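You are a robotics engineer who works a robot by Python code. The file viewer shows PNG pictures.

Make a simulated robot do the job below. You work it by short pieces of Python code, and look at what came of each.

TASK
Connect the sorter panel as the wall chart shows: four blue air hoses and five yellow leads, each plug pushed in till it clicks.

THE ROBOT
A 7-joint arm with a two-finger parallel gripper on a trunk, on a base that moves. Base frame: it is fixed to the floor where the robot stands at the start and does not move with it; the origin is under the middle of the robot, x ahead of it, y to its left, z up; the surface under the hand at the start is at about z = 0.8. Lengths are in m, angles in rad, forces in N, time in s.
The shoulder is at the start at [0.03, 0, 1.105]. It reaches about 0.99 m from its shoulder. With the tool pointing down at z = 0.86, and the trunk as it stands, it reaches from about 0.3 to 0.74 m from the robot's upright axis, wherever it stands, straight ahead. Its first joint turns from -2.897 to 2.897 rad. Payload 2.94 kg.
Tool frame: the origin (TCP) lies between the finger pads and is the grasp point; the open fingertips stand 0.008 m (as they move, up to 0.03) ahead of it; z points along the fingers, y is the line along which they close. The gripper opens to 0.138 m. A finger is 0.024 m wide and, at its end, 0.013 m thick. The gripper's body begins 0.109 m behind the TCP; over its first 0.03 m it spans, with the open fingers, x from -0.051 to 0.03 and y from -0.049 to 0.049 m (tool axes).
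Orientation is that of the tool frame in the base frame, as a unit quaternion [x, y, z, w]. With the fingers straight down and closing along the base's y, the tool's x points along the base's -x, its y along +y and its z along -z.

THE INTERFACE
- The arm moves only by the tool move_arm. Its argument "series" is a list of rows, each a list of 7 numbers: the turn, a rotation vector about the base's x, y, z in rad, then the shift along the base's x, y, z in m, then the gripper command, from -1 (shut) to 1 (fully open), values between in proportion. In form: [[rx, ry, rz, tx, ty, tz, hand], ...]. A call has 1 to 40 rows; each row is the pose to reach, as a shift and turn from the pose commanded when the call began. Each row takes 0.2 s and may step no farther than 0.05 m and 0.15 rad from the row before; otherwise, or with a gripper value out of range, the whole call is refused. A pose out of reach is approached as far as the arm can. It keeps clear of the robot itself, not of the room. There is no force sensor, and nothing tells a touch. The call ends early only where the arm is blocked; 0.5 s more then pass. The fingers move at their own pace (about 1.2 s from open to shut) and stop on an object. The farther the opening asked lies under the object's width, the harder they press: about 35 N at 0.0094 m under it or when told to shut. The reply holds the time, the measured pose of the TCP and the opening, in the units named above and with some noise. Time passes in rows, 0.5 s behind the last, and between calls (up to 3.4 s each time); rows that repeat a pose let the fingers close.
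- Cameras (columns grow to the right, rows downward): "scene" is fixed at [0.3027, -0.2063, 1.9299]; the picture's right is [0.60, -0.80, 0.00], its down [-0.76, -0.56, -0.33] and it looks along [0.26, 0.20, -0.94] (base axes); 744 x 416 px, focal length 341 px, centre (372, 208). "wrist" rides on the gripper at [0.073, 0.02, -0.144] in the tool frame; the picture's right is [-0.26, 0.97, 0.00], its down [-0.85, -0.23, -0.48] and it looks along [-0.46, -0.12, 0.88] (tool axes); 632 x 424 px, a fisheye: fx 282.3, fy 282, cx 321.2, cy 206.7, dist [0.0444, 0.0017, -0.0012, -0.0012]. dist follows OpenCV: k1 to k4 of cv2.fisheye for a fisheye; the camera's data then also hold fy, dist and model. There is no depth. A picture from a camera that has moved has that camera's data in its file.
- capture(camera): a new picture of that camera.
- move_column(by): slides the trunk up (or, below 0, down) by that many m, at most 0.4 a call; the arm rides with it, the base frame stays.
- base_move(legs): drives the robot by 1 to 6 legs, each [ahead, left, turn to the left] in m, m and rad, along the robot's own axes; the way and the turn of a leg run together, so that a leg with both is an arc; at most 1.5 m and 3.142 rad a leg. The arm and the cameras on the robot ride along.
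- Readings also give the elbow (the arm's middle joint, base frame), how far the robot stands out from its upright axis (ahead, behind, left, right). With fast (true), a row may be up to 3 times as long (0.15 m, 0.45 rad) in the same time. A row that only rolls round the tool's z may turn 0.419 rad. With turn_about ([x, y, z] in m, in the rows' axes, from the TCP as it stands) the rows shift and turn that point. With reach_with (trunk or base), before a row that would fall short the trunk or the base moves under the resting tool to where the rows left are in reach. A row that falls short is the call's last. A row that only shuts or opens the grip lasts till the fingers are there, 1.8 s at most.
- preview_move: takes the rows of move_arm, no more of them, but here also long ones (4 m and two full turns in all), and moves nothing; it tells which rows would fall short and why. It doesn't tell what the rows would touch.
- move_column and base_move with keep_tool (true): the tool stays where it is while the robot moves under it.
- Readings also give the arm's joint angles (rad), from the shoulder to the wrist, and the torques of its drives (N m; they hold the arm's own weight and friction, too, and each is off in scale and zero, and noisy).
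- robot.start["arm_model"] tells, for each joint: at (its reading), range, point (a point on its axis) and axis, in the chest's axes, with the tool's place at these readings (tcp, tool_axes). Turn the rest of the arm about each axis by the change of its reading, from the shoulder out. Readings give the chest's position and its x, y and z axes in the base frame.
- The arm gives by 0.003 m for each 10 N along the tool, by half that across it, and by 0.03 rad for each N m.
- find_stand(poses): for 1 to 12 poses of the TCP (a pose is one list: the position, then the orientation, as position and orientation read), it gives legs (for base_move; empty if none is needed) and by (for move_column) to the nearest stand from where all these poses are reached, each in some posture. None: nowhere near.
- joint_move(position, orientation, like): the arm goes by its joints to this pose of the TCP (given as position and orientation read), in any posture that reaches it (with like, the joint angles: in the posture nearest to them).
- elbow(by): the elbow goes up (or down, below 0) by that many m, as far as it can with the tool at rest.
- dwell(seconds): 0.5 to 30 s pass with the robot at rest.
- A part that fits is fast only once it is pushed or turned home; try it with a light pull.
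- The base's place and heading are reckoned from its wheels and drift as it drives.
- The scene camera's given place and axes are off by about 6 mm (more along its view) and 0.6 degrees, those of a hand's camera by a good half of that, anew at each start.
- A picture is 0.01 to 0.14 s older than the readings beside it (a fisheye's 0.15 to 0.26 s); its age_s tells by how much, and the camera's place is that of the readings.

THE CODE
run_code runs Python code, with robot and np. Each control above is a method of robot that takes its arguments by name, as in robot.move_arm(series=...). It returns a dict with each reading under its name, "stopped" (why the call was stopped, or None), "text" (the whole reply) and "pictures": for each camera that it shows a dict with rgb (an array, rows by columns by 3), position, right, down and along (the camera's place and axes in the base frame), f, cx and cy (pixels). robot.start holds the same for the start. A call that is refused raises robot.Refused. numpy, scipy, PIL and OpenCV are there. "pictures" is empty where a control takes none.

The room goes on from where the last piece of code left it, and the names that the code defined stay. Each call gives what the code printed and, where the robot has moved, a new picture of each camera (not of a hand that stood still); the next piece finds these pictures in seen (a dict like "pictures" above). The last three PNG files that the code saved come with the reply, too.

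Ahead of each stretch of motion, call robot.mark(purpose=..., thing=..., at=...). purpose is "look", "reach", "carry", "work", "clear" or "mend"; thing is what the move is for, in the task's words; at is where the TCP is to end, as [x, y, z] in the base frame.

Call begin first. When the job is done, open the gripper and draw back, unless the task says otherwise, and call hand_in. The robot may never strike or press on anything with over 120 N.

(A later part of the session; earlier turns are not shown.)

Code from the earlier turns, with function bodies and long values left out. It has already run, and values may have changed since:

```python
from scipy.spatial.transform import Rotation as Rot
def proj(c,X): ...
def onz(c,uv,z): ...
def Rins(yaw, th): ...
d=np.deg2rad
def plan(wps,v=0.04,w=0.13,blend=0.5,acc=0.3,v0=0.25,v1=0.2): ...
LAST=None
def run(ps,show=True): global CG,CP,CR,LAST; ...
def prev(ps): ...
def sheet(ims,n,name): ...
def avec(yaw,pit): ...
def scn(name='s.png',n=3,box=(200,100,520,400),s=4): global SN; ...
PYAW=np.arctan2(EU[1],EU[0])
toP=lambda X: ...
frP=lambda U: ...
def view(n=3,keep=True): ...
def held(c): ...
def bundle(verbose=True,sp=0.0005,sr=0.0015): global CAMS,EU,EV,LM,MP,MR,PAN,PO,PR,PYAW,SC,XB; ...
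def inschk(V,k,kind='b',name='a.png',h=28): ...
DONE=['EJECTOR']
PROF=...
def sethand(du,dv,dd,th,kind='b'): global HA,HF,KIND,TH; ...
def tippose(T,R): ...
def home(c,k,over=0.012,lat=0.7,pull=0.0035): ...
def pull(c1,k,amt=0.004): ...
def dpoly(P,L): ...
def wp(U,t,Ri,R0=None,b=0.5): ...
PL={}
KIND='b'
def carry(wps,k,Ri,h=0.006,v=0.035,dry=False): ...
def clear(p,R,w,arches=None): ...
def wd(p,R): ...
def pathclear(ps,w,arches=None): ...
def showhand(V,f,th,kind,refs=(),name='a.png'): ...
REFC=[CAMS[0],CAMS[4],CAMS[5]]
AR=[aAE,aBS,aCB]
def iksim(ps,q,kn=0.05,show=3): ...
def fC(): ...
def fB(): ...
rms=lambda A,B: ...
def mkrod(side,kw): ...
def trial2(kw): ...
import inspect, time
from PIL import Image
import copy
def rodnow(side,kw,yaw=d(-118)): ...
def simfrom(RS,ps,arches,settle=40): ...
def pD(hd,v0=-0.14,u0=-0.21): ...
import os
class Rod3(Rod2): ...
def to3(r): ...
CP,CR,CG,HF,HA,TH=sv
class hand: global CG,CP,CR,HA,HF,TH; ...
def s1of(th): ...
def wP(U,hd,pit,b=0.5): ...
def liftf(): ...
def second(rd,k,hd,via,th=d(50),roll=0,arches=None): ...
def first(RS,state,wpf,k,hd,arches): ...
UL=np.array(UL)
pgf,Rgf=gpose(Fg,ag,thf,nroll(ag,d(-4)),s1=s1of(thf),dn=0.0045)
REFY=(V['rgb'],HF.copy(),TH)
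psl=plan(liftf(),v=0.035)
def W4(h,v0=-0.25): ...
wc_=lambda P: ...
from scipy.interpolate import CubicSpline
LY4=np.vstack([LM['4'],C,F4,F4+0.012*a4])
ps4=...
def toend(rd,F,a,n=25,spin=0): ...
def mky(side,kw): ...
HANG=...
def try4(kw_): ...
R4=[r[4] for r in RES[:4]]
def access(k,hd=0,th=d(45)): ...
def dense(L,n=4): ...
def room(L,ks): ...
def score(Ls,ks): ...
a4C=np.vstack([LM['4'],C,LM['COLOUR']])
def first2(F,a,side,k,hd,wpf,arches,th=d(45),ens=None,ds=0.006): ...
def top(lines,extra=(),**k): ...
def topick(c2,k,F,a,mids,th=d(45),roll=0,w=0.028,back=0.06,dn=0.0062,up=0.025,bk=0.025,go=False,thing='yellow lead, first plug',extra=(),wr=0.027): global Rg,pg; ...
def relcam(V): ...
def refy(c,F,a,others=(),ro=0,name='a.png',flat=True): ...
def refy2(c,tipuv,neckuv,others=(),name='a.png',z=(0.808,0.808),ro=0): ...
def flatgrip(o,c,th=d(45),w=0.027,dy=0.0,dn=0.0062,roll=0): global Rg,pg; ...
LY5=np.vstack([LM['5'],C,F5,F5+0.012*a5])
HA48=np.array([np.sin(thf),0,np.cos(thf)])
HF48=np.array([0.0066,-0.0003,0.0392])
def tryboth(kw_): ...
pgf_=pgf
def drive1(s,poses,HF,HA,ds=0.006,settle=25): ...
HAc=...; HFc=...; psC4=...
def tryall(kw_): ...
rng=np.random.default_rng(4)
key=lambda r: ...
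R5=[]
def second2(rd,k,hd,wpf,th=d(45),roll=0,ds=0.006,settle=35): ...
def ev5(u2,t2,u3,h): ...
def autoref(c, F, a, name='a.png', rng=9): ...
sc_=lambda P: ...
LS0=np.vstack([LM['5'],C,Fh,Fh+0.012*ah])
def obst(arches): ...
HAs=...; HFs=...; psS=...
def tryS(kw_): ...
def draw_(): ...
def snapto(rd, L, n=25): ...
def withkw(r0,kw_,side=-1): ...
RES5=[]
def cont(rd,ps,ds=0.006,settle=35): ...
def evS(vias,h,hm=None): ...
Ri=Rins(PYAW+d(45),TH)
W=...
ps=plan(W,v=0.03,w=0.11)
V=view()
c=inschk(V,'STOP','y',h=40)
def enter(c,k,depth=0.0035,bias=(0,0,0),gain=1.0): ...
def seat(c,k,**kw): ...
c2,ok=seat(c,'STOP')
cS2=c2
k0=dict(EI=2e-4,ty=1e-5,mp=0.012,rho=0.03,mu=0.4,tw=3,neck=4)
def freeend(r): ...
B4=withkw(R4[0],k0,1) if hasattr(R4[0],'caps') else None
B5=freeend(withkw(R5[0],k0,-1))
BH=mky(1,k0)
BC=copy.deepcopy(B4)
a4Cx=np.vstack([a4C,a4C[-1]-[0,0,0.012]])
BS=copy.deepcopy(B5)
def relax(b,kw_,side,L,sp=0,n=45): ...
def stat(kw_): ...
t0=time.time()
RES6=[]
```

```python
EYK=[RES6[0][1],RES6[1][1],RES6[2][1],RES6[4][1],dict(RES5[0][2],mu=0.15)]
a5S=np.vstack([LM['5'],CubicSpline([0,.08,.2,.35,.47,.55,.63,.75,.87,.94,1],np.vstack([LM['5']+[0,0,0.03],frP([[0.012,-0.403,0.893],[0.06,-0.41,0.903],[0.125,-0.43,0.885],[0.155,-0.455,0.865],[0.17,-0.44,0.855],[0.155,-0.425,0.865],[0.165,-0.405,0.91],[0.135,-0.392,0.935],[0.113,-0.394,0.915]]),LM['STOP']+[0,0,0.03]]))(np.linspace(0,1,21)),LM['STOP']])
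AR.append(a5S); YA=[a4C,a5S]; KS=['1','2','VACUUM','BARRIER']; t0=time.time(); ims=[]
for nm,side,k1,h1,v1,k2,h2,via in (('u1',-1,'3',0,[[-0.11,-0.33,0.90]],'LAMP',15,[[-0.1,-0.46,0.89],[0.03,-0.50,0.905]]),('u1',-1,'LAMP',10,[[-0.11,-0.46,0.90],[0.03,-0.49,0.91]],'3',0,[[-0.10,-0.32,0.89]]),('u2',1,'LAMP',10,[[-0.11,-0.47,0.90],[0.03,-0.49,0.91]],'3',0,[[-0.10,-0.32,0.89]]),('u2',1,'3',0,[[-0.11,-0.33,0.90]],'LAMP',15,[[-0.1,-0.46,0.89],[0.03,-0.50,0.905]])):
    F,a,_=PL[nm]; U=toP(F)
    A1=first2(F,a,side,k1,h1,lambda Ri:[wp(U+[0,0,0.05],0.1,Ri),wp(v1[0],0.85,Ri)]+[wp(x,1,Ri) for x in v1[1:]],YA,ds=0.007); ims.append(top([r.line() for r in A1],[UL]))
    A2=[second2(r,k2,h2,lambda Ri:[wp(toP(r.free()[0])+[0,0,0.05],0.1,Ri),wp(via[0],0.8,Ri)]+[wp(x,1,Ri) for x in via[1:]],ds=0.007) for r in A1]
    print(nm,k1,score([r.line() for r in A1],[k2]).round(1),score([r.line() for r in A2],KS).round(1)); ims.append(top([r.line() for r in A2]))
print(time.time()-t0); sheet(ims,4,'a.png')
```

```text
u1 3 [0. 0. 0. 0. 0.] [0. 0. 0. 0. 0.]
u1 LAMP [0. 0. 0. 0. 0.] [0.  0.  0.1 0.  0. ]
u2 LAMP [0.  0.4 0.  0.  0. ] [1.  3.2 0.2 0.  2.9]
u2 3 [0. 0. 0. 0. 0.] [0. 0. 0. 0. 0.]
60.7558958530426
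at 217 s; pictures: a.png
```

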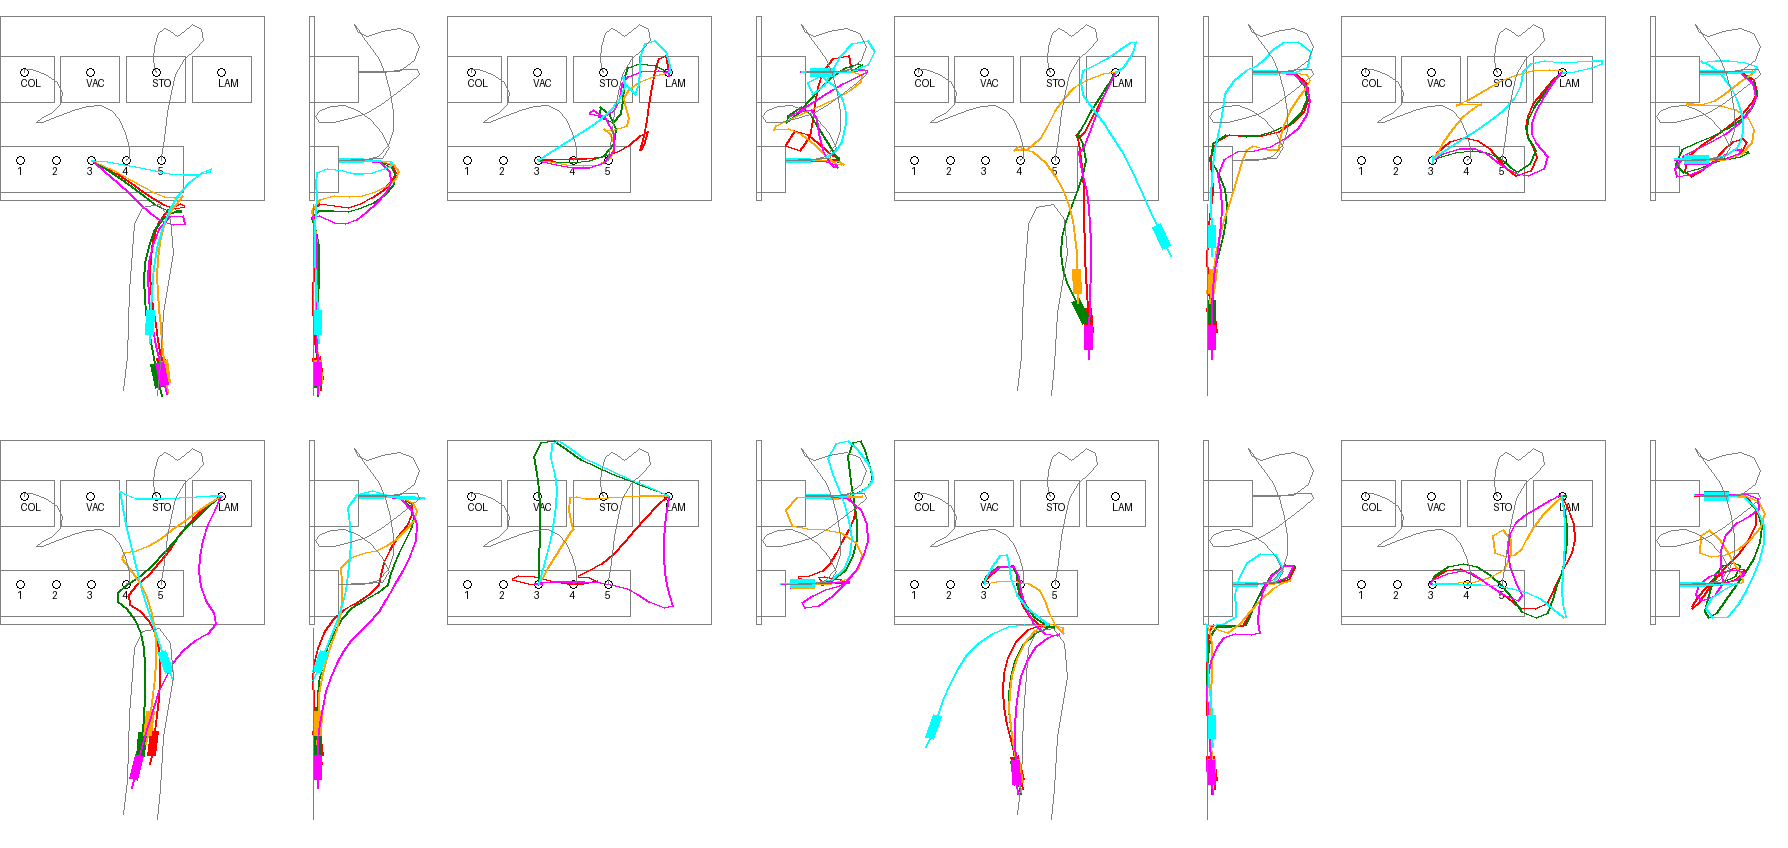

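```python
F,a,_=PL['u1']; mids=[([-0.10,-0.43,0.97],0.45)]
ps=topick(cS2,'STOP',F,a,mids,w=0.027,wr=0.026); o=iksim(ps,LAST['joint angles'],kn=0,show=0); assert o[:,1].min()>-1.44 and o[:,7].max()<0.5
V=topick(cS2,'STOP',F,a,mids,w=0.027,wr=0.026,go=True); c=relcam(V); o=autoref(c,F,a); scn('s.png',n=3,box=(380,200,500,320),s=8)
```

```text
17 every row is in reach
min clear [finger-box, body-box, plugs, cables] [ 44.9 109.3  30.6   1.7] at [14 14  1  0] of 15 max reach 0.536
grip [ 2.2 73.  80.9 76. ]
[[-1.68 -1.29 -1.91  1.56 -0.58  0.68 -1.03  0.  ]
 [-1.57 -1.05 -1.9   1.7  -0.55  0.8  -0.82  0.  ]
 [-1.61 -0.78 -1.98  1.8  -0.51  0.98 -0.52  0.  ]
 [-1.78 -0.68 -2.13  1.85 -0.52  1.17 -0.23  0.  ]
 [-2.01 -0.77 -2.3   1.85 -0.55  1.36  0.09  0.  ]
 [-2.13 -0.91 -2.39  1.83 -0.54  1.48  0.32  0.  ]]
[-2.13 -0.99 -2.43  1.87 -0.61  1.4   0.38  0.  ]
17 every row is in reach
min clear [finger-box, body-box, plugs, cables] [ 44.9 109.3  30.6   1.7] at [14 14  1  0] of 15 max reach 0.536
grip [ 2.2 73.  80.9 76. ]
rows 17 t 221.9 stopped None pos [0.2836, -0.1576, 0.8735] err mm [-0.1  0.2  0.2] rot mrad [-1.6  1.3  3.3] w 0.0269
   q [-2.047, -1.0, -2.258, 1.829, -0.632, 1.552, 0.433] tau [0.55, 17.37, 4.32, -1.19, 0.54, 1.21, 0.13]
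F [ 0.2351 -0.1407  0.8082] tip [ 0.223  -0.1376  0.8074] yaw 165.6 pit -3.4 roll 3.2 sd [0.08 0.06 0.1 ] [0.3 0.1 0.7] res 3.9
shift mm [-0.5  3.8  0.2]
at 222 s; pictures: scene, wrist, a.png, s.png
```

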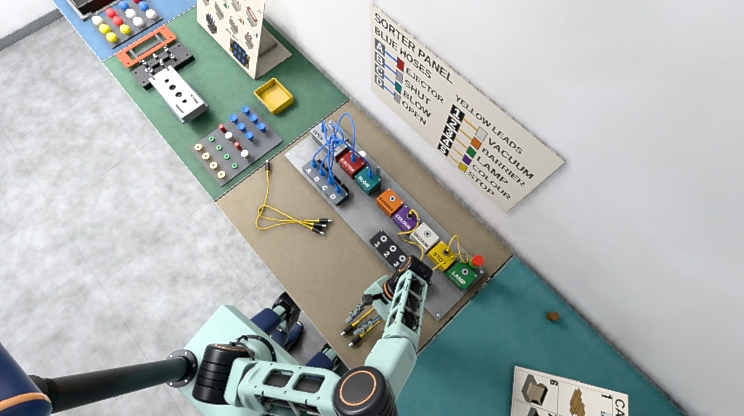

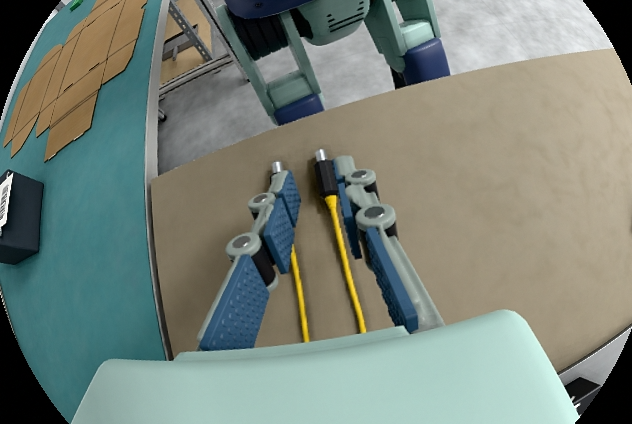

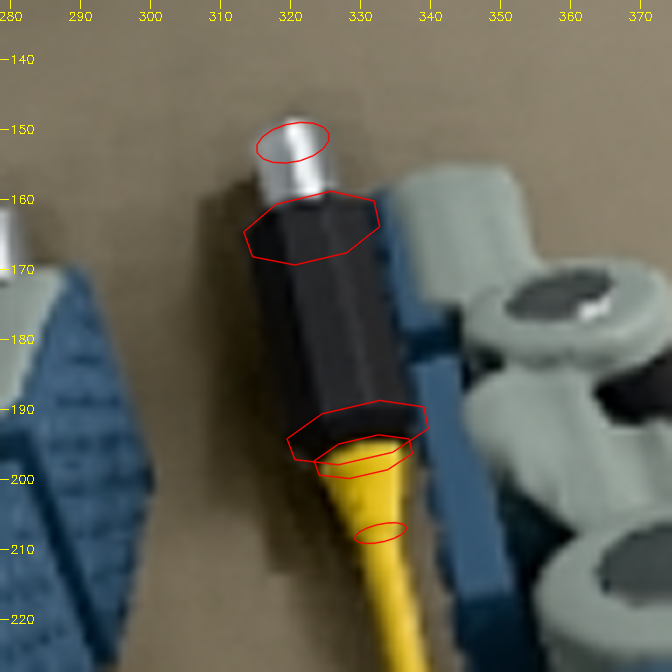

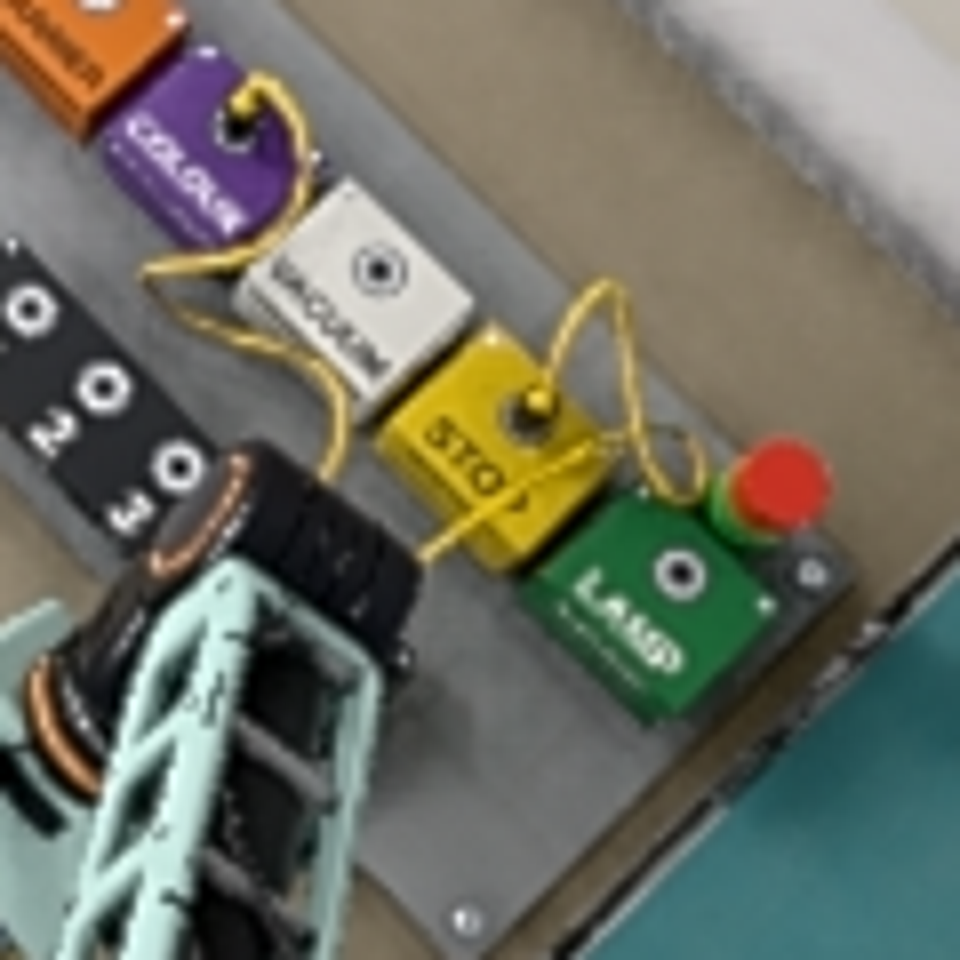

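```python
V,c=flatgrip(o,c,w=0.027,dy=0.0003)
```

```text
[ 2.2 73.  80.9 75.4]
rows 7 t 223.9 stopped None pos [0.2665, -0.1493, 0.8294] err mm [ 0.1 -0.6 -1.1] rot mrad [ 0.   1.1 -0.6] w 0.0163
   q [-2.021, -1.098, -2.246, 1.885, -0.731, 1.496, 0.508] tau [0.81, 16.86, 5.04, -0.91, 0.63, 1.18, 0.15]
no sockets seen
F in tool [ 0.0071 -0.0003  0.0388] theta 45.0 ay -0.001
du,dv [-0.6 -2.1] dd -1.6
at 224 s; pictures: scene, wrist, a.png
```

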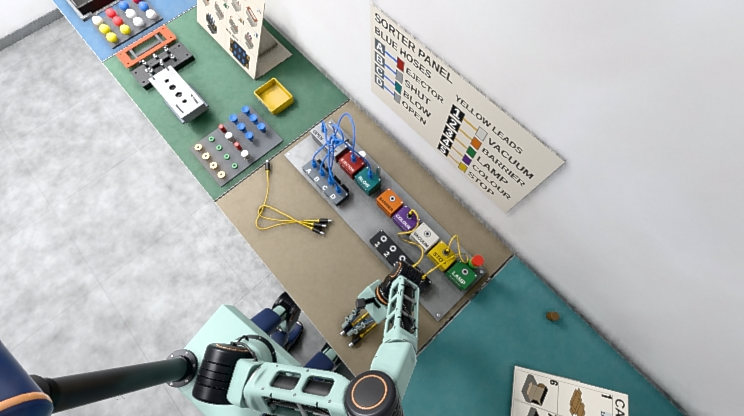

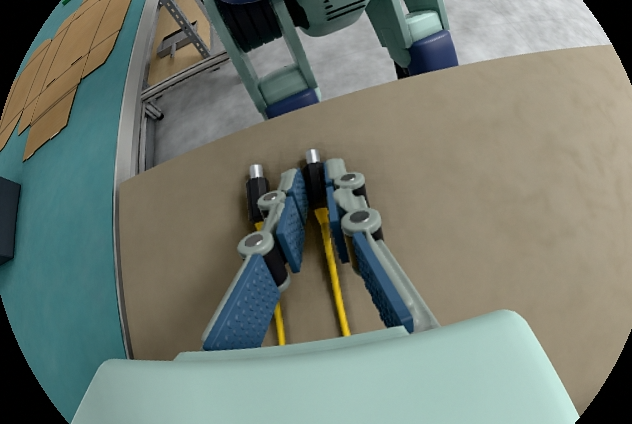

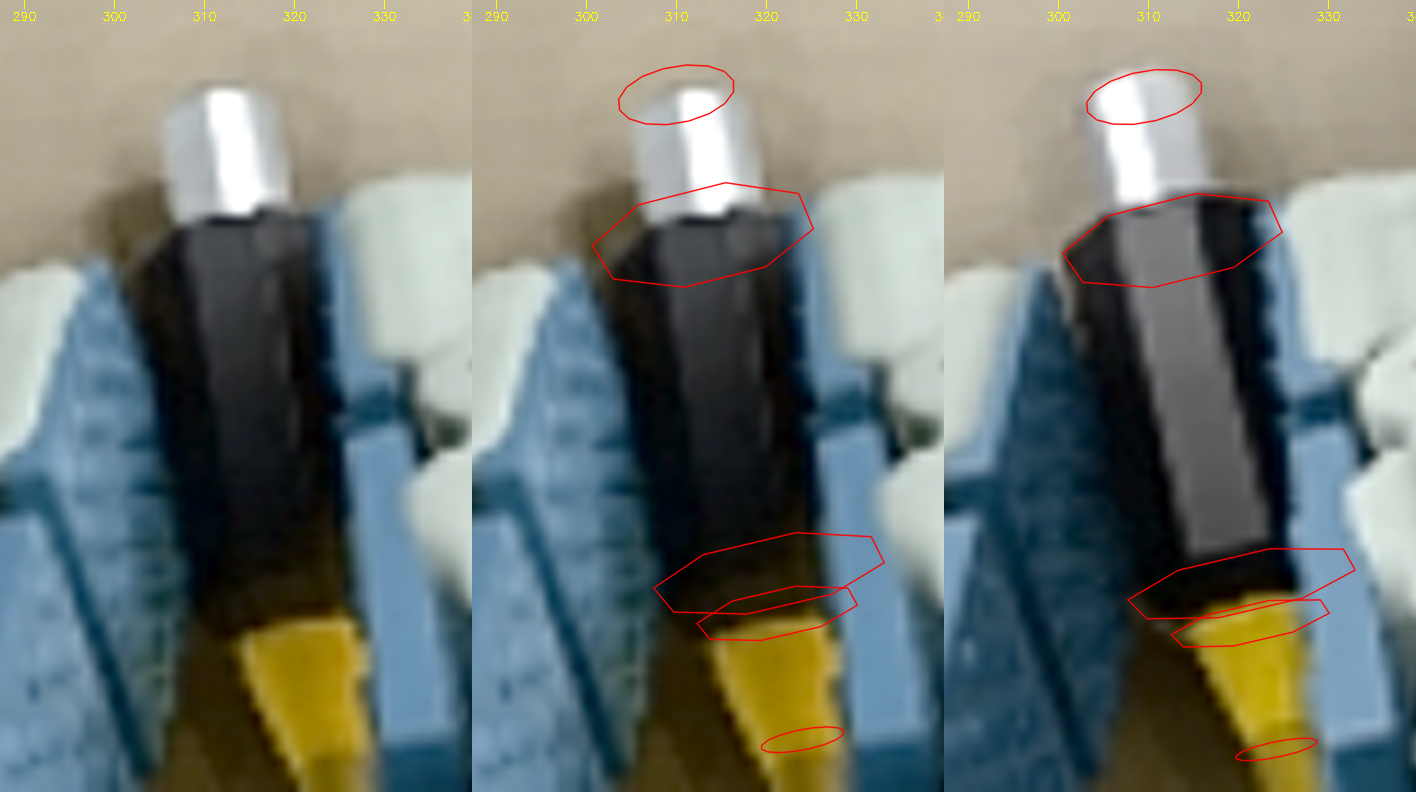

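```python
V=view(); sethand(1.2,0.7,-0.0025,d(45),'y'); showhand(V,HF,TH,'y',[REFY],name='a.png'); U=toP(held(c)[0])
for h in (-15,-8,0,8):
    Ri=Rins(PYAW+d(h),TH); W=[wp(U+[0,0,0.05],0.1,Ri),wp([-0.11,-0.325,0.90],0.85,Ri)]
    ps=carry(W,'3',Ri,dry=True); o=iksim(ps,LAST['joint angles'],kn=0,show=0); print(h,clear(tippose(LM['3']+[0,0,-0.0125],Ri),Ri,0.026),o[-1].round(2),'min|q6|',abs(o[:,5]).min().round(2),'max step',abs(np.diff(o[:,:7],axis=0)).max().round(2),'q4',o[:,3].max().round(2))
```

```text
HF [0.0052 0.0008 0.0375] tip [0.014  0.0008 0.0463]
du,dv [1.2 0.7] dd -2.5
20 every row is in reach
-15 [ 1.9 98.3  8.  15.9] [-2.08 -0.75 -2.19  2.45 -2.43  0.87  2.3   0.  ] min|q6| 0.26 max step 0.68 q4 2.53
19 every row is in reach
-8 [ 1.9 98.3  8.  14.8] [-1.95 -0.79 -2.14  2.46 -2.53  0.79  2.18  0.  ] min|q6| 0.17 max step 0.93 q4 2.53
19 every row is in reach
0 [ 1.9 98.3  8.5 11.5] [-2.22 -0.55 -2.57  2.45  0.09 -0.55 -0.44  0.  ] min|q6| 0.07 max step 0.88 q4 2.52
19 every row is in reach
8 [ 1.9 98.3  5.   6.3] [-2.13 -0.56 -2.57  2.42 -0.21 -0.46 -0.34  0.  ] min|q6| 0.02 max step 0.61 q4 2.5
at 224 s; pictures: scene, wrist, a.png
```

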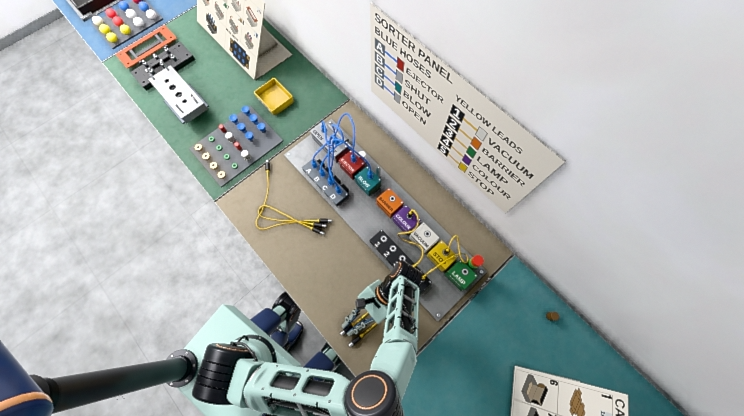

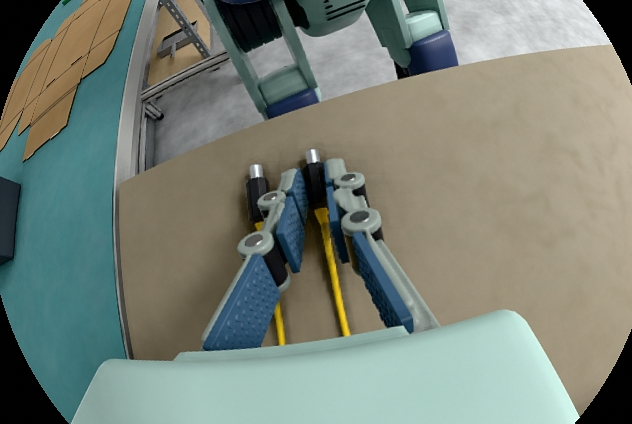

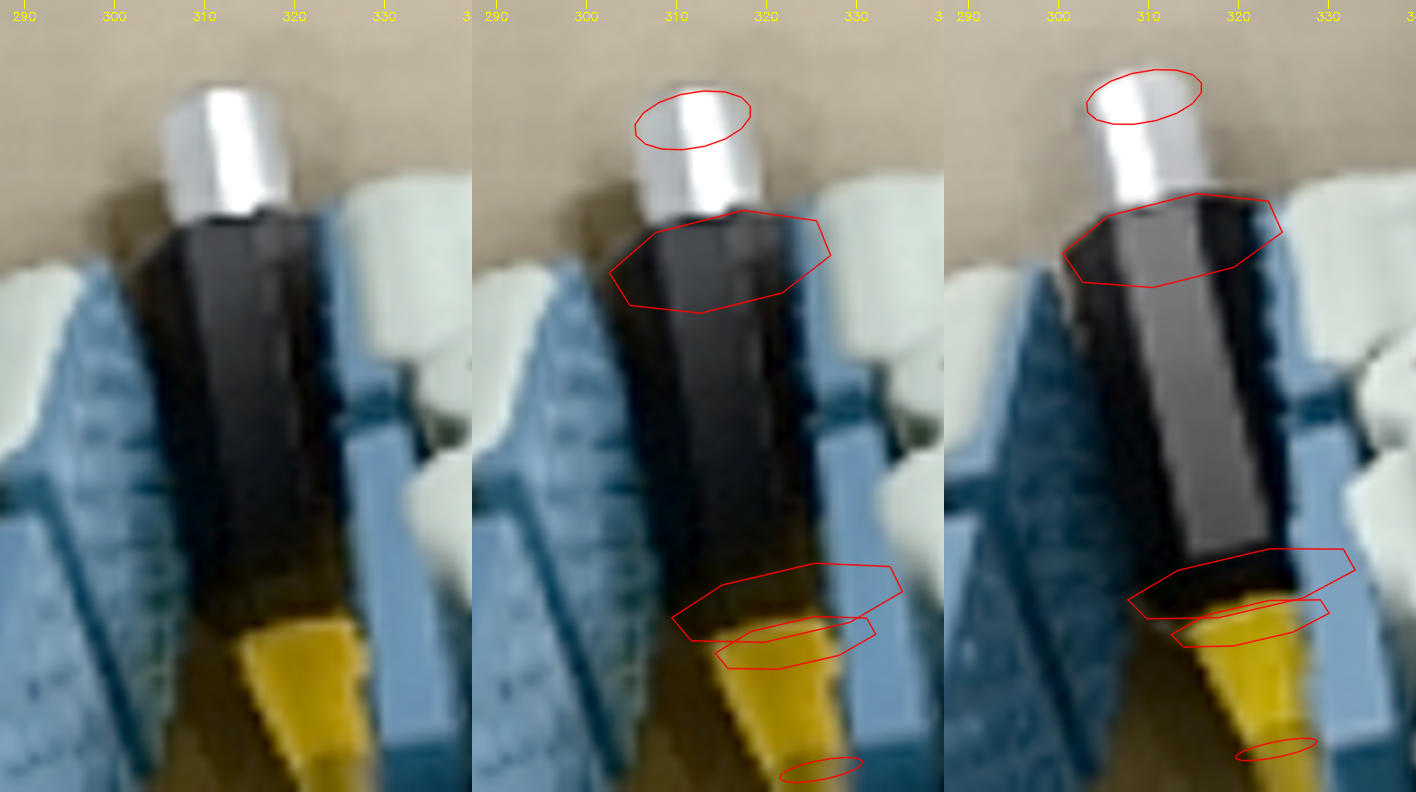

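```python
best=None
for h in (-15,-22):
  for t2 in (0.55,0.7,0.85):
    Ri=Rins(PYAW+d(h),TH); W=[wp(U+[0,0,0.05],0.1,Ri),wp([-0.11,-0.32,0.90],t2,Ri)]
    ps=plan(W+[(tippose(LM['3']+[0,0,0.04],Ri),Ri,-1,0.45),(tippose(LM['3']+[0,0,0.022],Ri),Ri,-1)],v=0.034); o=iksim(ps,LAST['joint angles'],kn=0,show=0); print(h,t2,o[-1].round(2),'min|q6|',abs(o[:,5]).min().round(2),'max step',abs(np.diff(o[:,:7],axis=0)).max().round(2),'q4',o[:,3].max().round(2))
Ri=Rins(PYAW+d(-20),TH); W=[wp(U+[0,0,0.05],0.1,Ri),wp([-0.11,-0.32,0.90],0.65,Ri)]
ps=carry(W,'3',Ri,dry=True); pathclear(ps[1:],0.016)
V=carry(W,'3',Ri,v=0.034); c=inschk(V,'3','y'); scn('s.png',n=2,box=(330,200,490,370),s=6)
```

```text
-15 0.55 [-2.07 -0.67 -2.18  2.45 -2.39  0.81  2.3   0.  ] min|q6| 0.4 max step 0.49 q4 2.45
-15 0.7 [-2.07 -0.67 -2.18  2.45 -2.39  0.81  2.3   0.  ] min|q6| 0.35 max step 0.52 q4 2.45
-15 0.85 [-2.06 -0.68 -2.16  2.45 -2.38  0.82  2.29  0.  ] min|q6| 0.24 max step 0.59 q4 2.53
-22 0.55 [-2.22 -0.63 -2.26  2.42 -2.26  0.86  2.39  0.  ] min|q6| 0.49 max step 0.42 q4 2.42
-22 0.7 [-2.21 -0.64 -2.25  2.42 -2.25  0.86  2.38  0.  ] min|q6| 0.45 max step 0.43 q4 2.42
-22 0.85 [-2.19 -0.66 -2.22  2.42 -2.25  0.88  2.36  0.  ] min|q6| 0.35 max step 0.47 q4 2.51
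19 every row is in reach
min clear [finger-box, body-box, plugs, cables] [ 20.  107.6  14.6  18.3] at [17  0 17 17] of 18 max reach 0.458
19 every row is in reach
rows 19 t 228.2 stopped None pos [0.5045, -0.1423, 0.8834] err mm [ 0.8 -0.1 -0.4] rot mrad [0.2 0.1 0.2] w 0.0154
   q [-2.154, -0.742, -2.204, 2.426, -2.33, 0.927, 2.34] tau [0.64, 13.43, 3.4, -2.07, -0.62, 0.99, 0.09]
pnp ['1', '2', "'1", "'2", "'3", "'4", "'5", "'BARRIER", "'COLOUR"] [-1.3 -0.8 -0.7 -1.2  0.6  0.4] rms 0.21 sd [0.12 0.1  0.1 ]
tip-socket mm [-0.3  0.3  6.1] axis [-0.    -0.001 -1.   ] tcp-cmd [-0.3  0.3 -0.4]
at 228 s; pictures: scene, wrist, a.png, s.png
```

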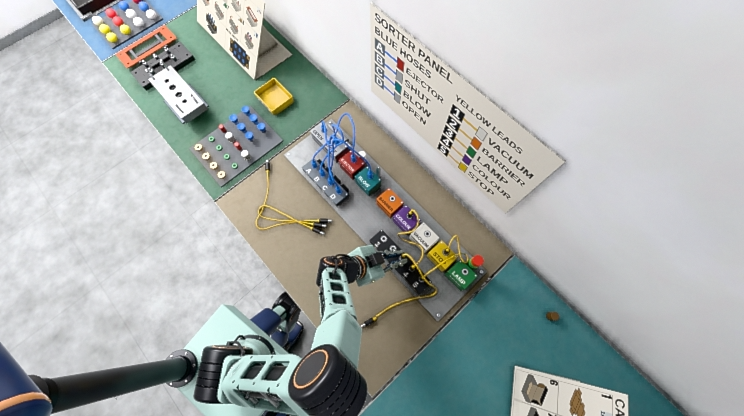

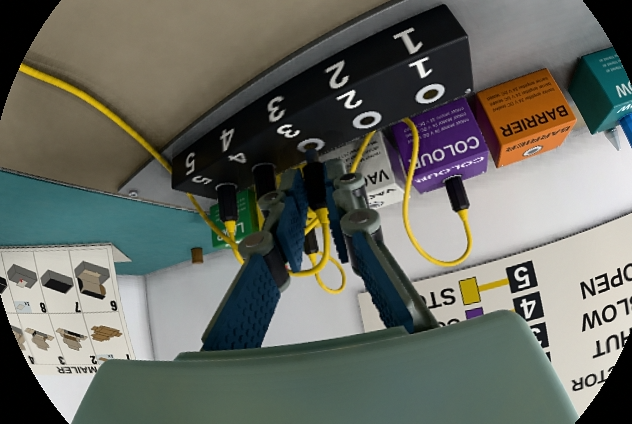

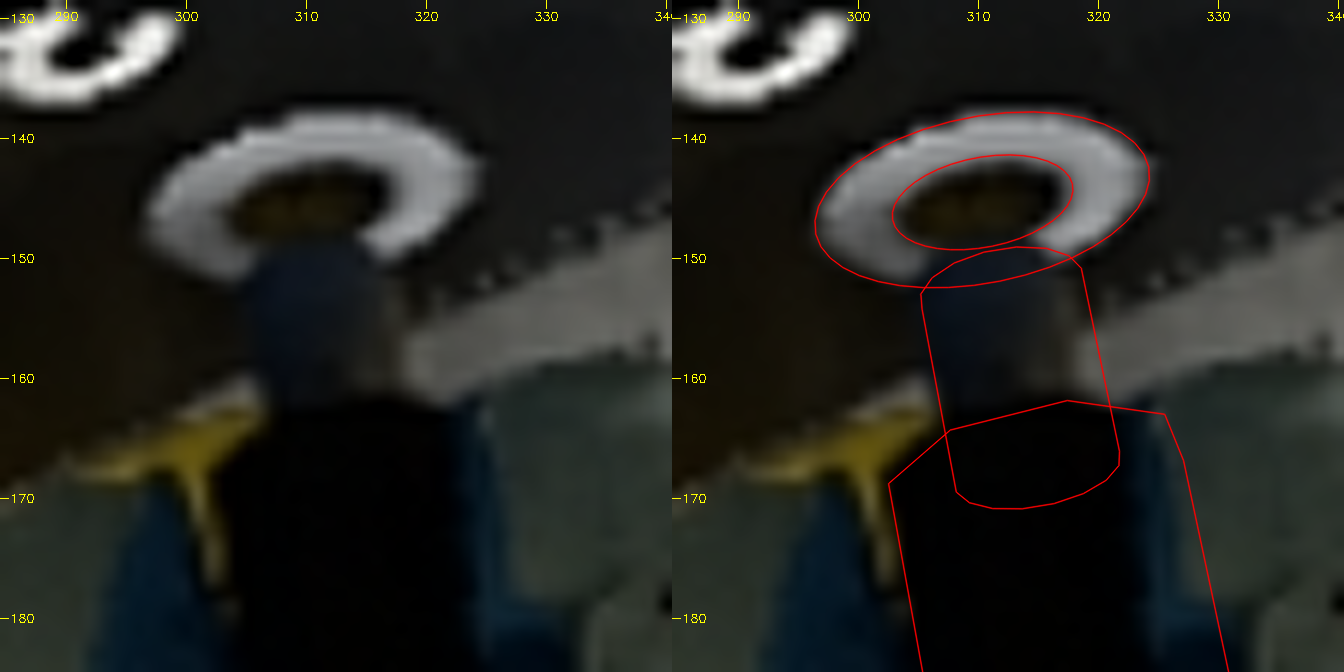

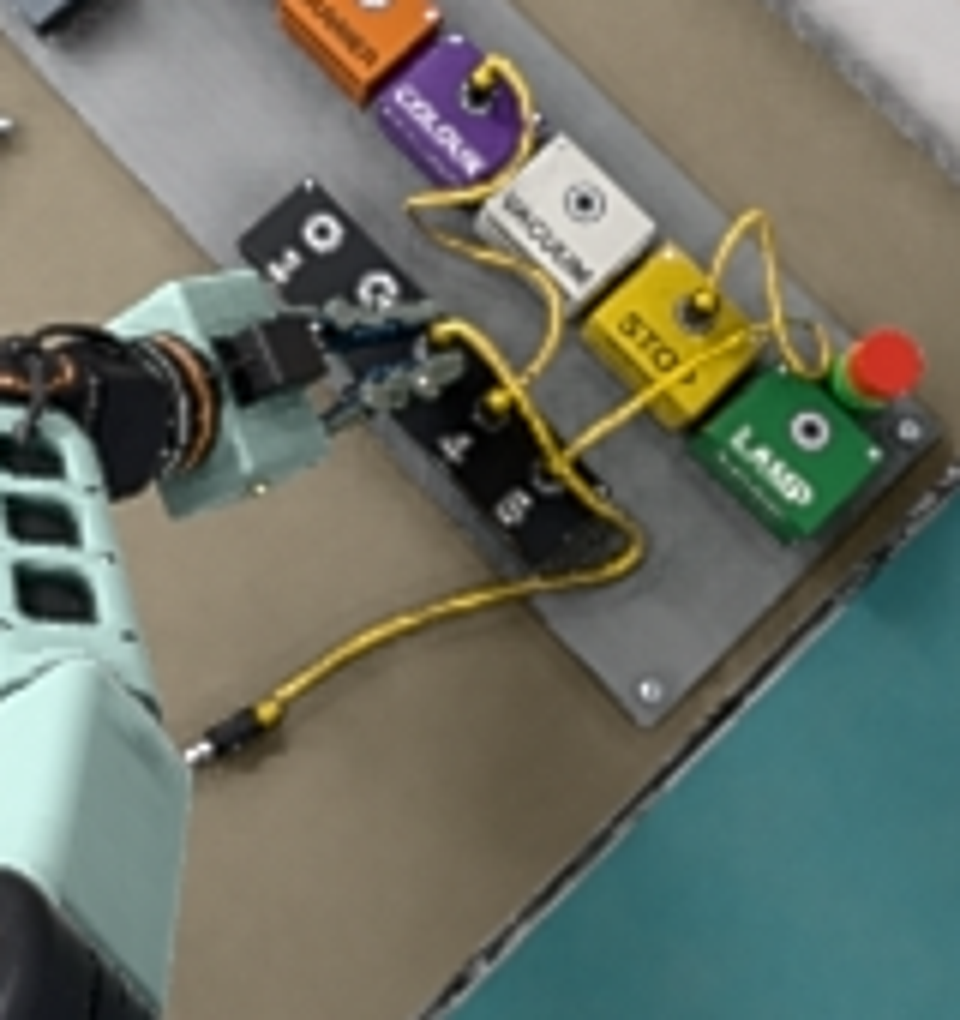

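```python
import inspect
sethand(0.3,0.4,-0.0025,d(45),'y')
```

```text
HF [0.0055 0.0003 0.0375] tip [0.0144 0.0003 0.0463]
at 228 s; pictures: none, as the robot has not moved
```

```python
c2,ok=seat(c,'3'); print(ok)
```

```text
off [-0.7 -0.   5.3]
rows 4 t 229.5 stopped None pos [0.5035, -0.1414, 0.8778] err mm [-0.9  0.7  2.8] rot mrad [-0.6  0.3  2. ] w 0.0154
   q [-2.161, -0.773, -2.215, 2.423, -2.353, 0.949, 2.347] tau [1.97, 13.49, 2.78, -2.0, -0.56, 0.86, 0.17]
pnp ['1', '2', "'1", "'2", "'3", "'4", "'5", "'BARRIER", "'COLOUR", "'VACUUM"] [-0.1 -1.4  1.6 -0.3  0.5 -0.2] rms 0.21 sd [0.12 0.09 0.09]
tip-socket mm [-0.5  0.5 -0.8] axis [ 0.    -0.001 -1.   ] tcp-cmd [-0.8  0.9  1.8]
rows 6 t 231.0 stopped None pos [0.5041, -0.1401, 0.8653] err mm [-0.7  2.4 11.7] rot mrad [-18.3 -26.5   0. ] w 0.0154
   q [-2.145, -0.871, -2.196, 2.426, -2.417, 1.058, 2.34] tau [0.39, 4.24, -2.55, 2.66, 1.94, -2.81, 0.16]
pressed: face-socket mm [-0.3  0.6  0.8] tcp-cmd [-1.5  1.7 12.2]
rows 3 t 231.7 stopped None pos [0.5053, -0.1413, 0.8668] err mm [ 0.5  1.2 -3. ] rot mrad [3.1 3.9 1.1] w 0.0154
   q [-2.124, -0.845, -2.175, 2.417, -2.363, 1.004, 2.302] tau [1.39, 15.86, 5.32, -2.44, -1.09, 1.64, 0.11]
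pulled: face-socket mm [0.  0.4 0.8] tcp-cmd [-0.8  1.1 -3.5]
True
at 232 s; pictures: scene, wrist, e.png, a.png
```

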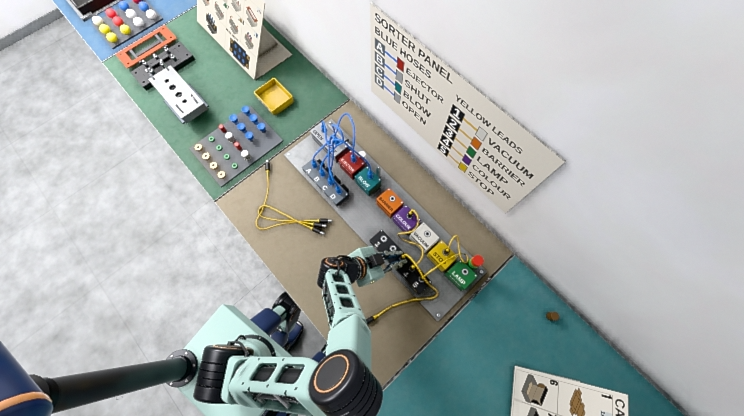

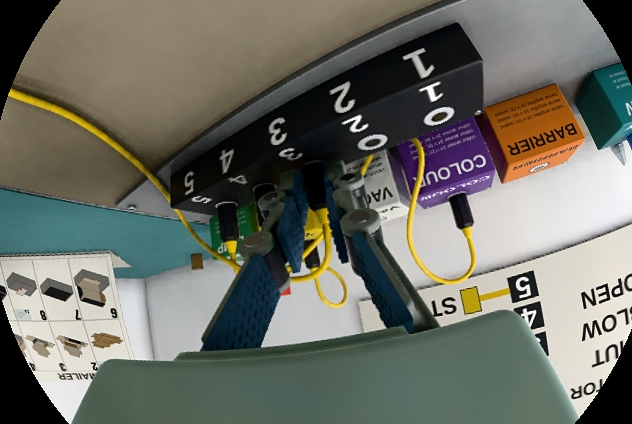

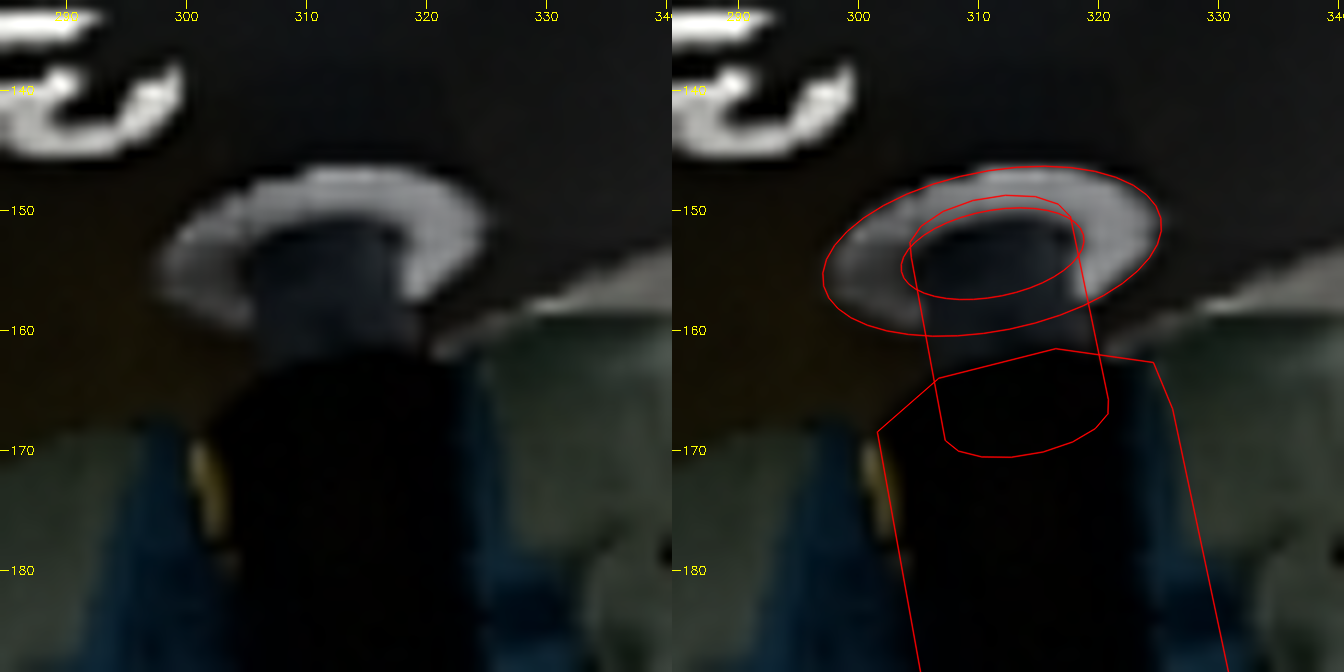

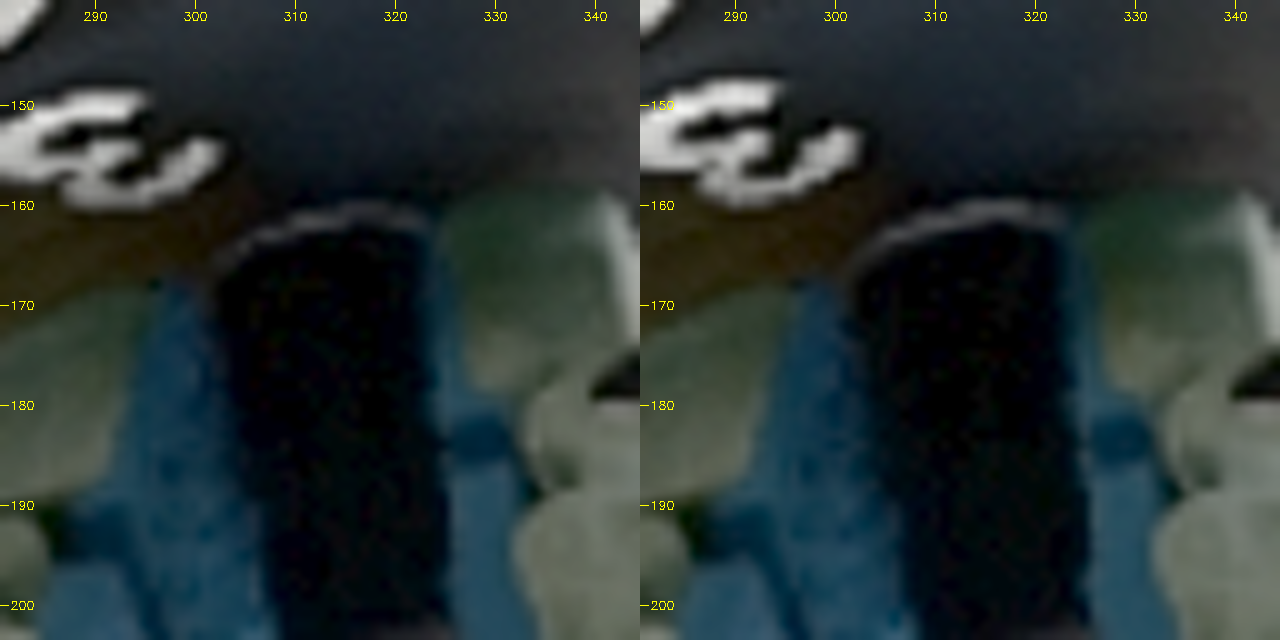

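```python
DONE.append('3'); scn(box=(300,200,520,380),s=7)
o=refy2(SN,(361.5,326),(376,317)); print(o[0],o[1],toP(o[0]))
```

```text
len 0.0523
F [ 0.2965 -0.1788  0.8099] tip [ 0.2848 -0.1744  0.8107] yaw 158.9 pit 3.6 roll 17.3 sd [0.71 0.75 2.68] [5.7 2.4 9.9] res 8.9
[ 0.2965 -0.1788  0.8099] [-0.9313  0.3587  0.0628] [-0.2186 -0.3813  0.8099]
at 232 s; pictures: s.png, a.png
```

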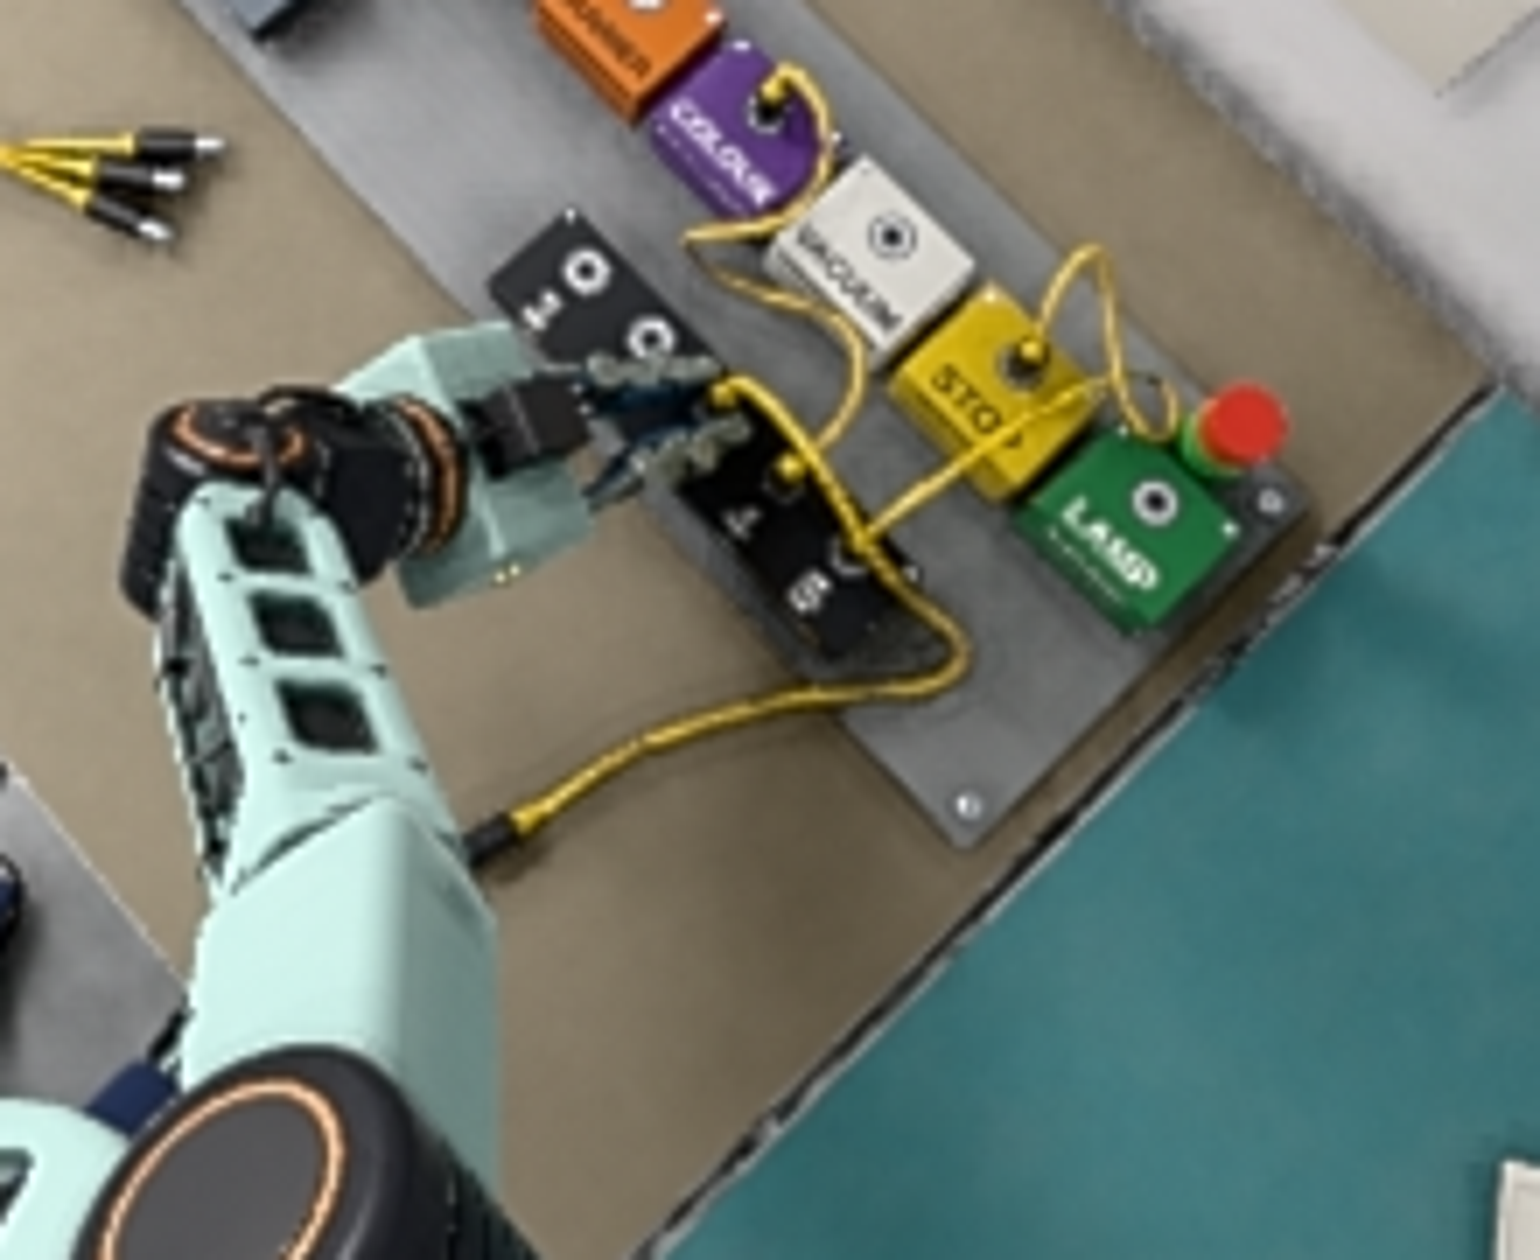

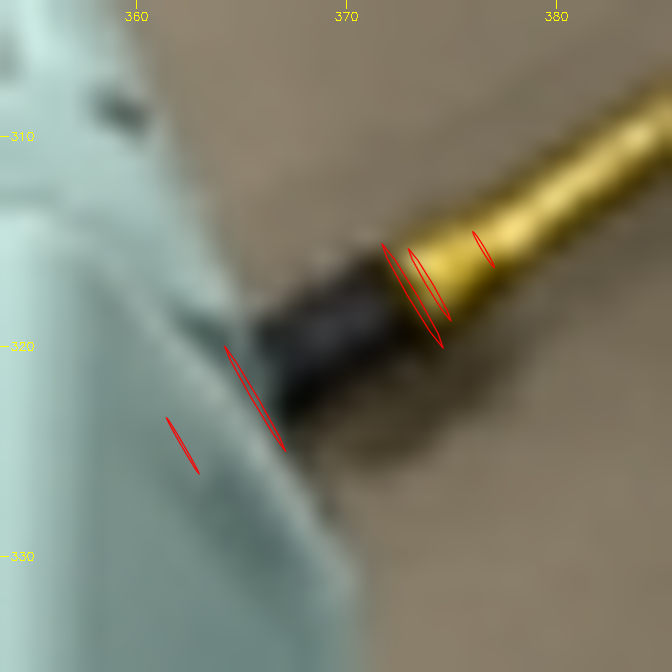

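```python
F=np.r_[o[0][:2],0.808]; a=avec(np.arctan2(o[1][1],o[1][0]),0)
px=lambda x,y:(300+x/7-0.43,200+y/7-0.43)
L3=np.array([onz(SN,np.array(px(*p)),z) for p,z in [((725,385),0.885),((735,380),0.90),((790,425),0.915),((860,535),0.905),((950,630),0.87),((955,670),0.85),((850,692),0.83),((680,730),0.815),((560,800),0.809)]])
L3=np.vstack([LM['3'],L3,F]); print(toP(L3).round(3))
ps=topick(c2,'3',F,a,[([-0.12,-0.33,0.93],0.4)],w=0.03,back=0.055,wr=0.026,extra=[L3])
print(np.array([np.r_[toP(p),wd(p,R)] for p,R,_ in ps]).round(3))
```

```text
[[-0.    -0.314  0.835]
 [ 0.001 -0.313  0.885]
 [ 0.002 -0.316  0.9  ]
 [ 0.003 -0.347  0.915]
 [-0.006 -0.4    0.905]
 [ 0.001 -0.454  0.87 ]
 [-0.006 -0.469  0.85 ]
 [-0.043 -0.445  0.83 ]
 [-0.109 -0.406  0.815]
 [-0.169 -0.392  0.809]
 [-0.219 -0.381  0.808]]
15 every row is in reach
min clear [finger-box, body-box, plugs, cables] [45.  81.1 36.8 31.8] at [12 12  0 12] of 13 max reach 0.561
grip [ 2.3 45.7 35.6 12. ]
[[-2.11 -0.82 -2.16  2.44 -2.35  1.01  2.31  0.  ]
 [-1.91 -0.47 -2.    2.45 -1.73  0.58  1.85  0.  ]
 [-1.74 -0.65 -1.86  2.2  -0.97  0.87  0.95  0.  ]
 [-1.87 -0.89 -1.98  1.9  -0.79  1.3   0.67  0.  ]
 [-2.01 -1.12 -2.13  1.6  -0.71  1.66  0.5   0.  ]
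 [-2.04 -1.22 -2.21  1.58 -0.74  1.65  0.48  0.  ]]
[-2.04 -1.22 -2.21  1.58 -0.74  1.65  0.48  0.  ]
[[-0.028 -0.305  0.875  0.308]
 [-0.044 -0.299  0.892  0.291]
 [-0.066 -0.302  0.909  0.29 ]
 [-0.082 -0.309  0.917  0.305]
 [-0.096 -0.316  0.921  0.328]
 [-0.108 -0.325  0.922  0.354]
 [-0.118 -0.333  0.92   0.382]
 [-0.128 -0.342  0.916  0.411]
 [-0.136 -0.35   0.91   0.439]
 [-0.144 -0.359  0.902  0.468]
 [-0.151 -0.368  0.894  0.496]
 [-0.159 -0.377  0.886  0.523]
 [-0.164 -0.384  0.879  0.544]
 [-0.168 -0.389  0.875  0.556]
 [-0.169 -0.39   0.873  0.561]]
at 232 s; pictures: scene, wrist
```

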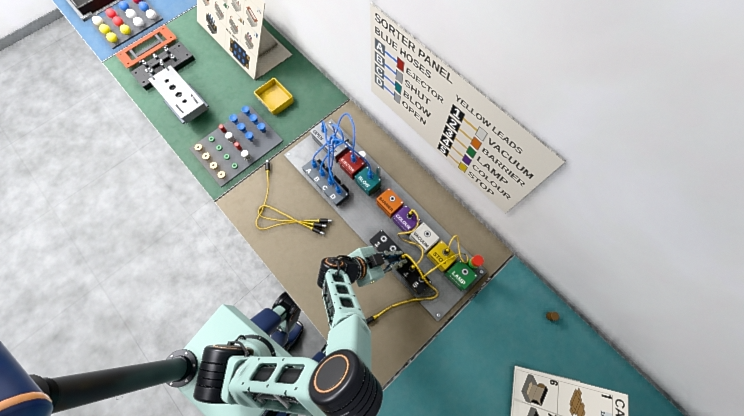

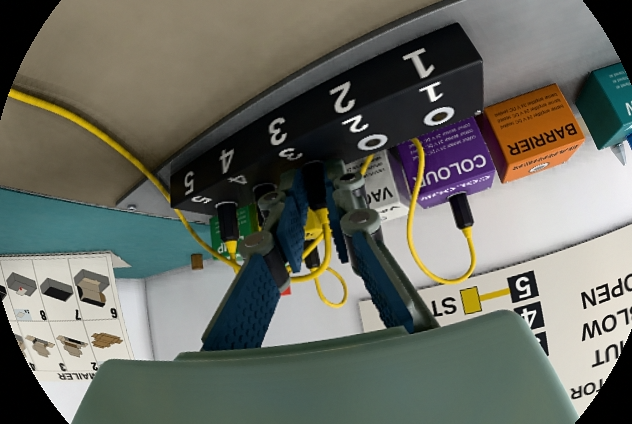

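```python
V=topick(c2,'3',F,a,[([-0.12,-0.33,0.93],0.4)],w=0.03,back=0.055,wr=0.026,extra=[L3],go=True,thing='yellow lead 3, second plug')
c=relcam(V); o=autoref(c,F,a)
```

```text
15 every row is in reach
min clear [finger-box, body-box, plugs, cables] [45.  81.1 36.8 31.8] at [12 12  0 12] of 13 max reach 0.561
grip [ 2.3 45.7 35.6 12. ]
rows 15 t 235.8 stopped None pos [0.3435, -0.1962, 0.8739] err mm [0.4 0.6 0.6] rot mrad [ 4.3 -1.  -0.1] w 0.0293
   q [-2.049, -1.171, -2.173, 1.522, -0.693, 1.74, 0.461] tau [0.62, 20.01, 5.43, -1.1, 0.55, 1.2, 0.21]
F [ 0.2942 -0.1776  0.8082] tip [ 0.2826 -0.1728  0.8076] yaw 157.6 pit -2.8 roll 6.6 sd [0.09 0.07 0.1 ] [0.3 0.1 0.8] res 3.6
shift mm [-2.3  1.3  0.2]
at 236 s; pictures: scene, wrist, a.png
```

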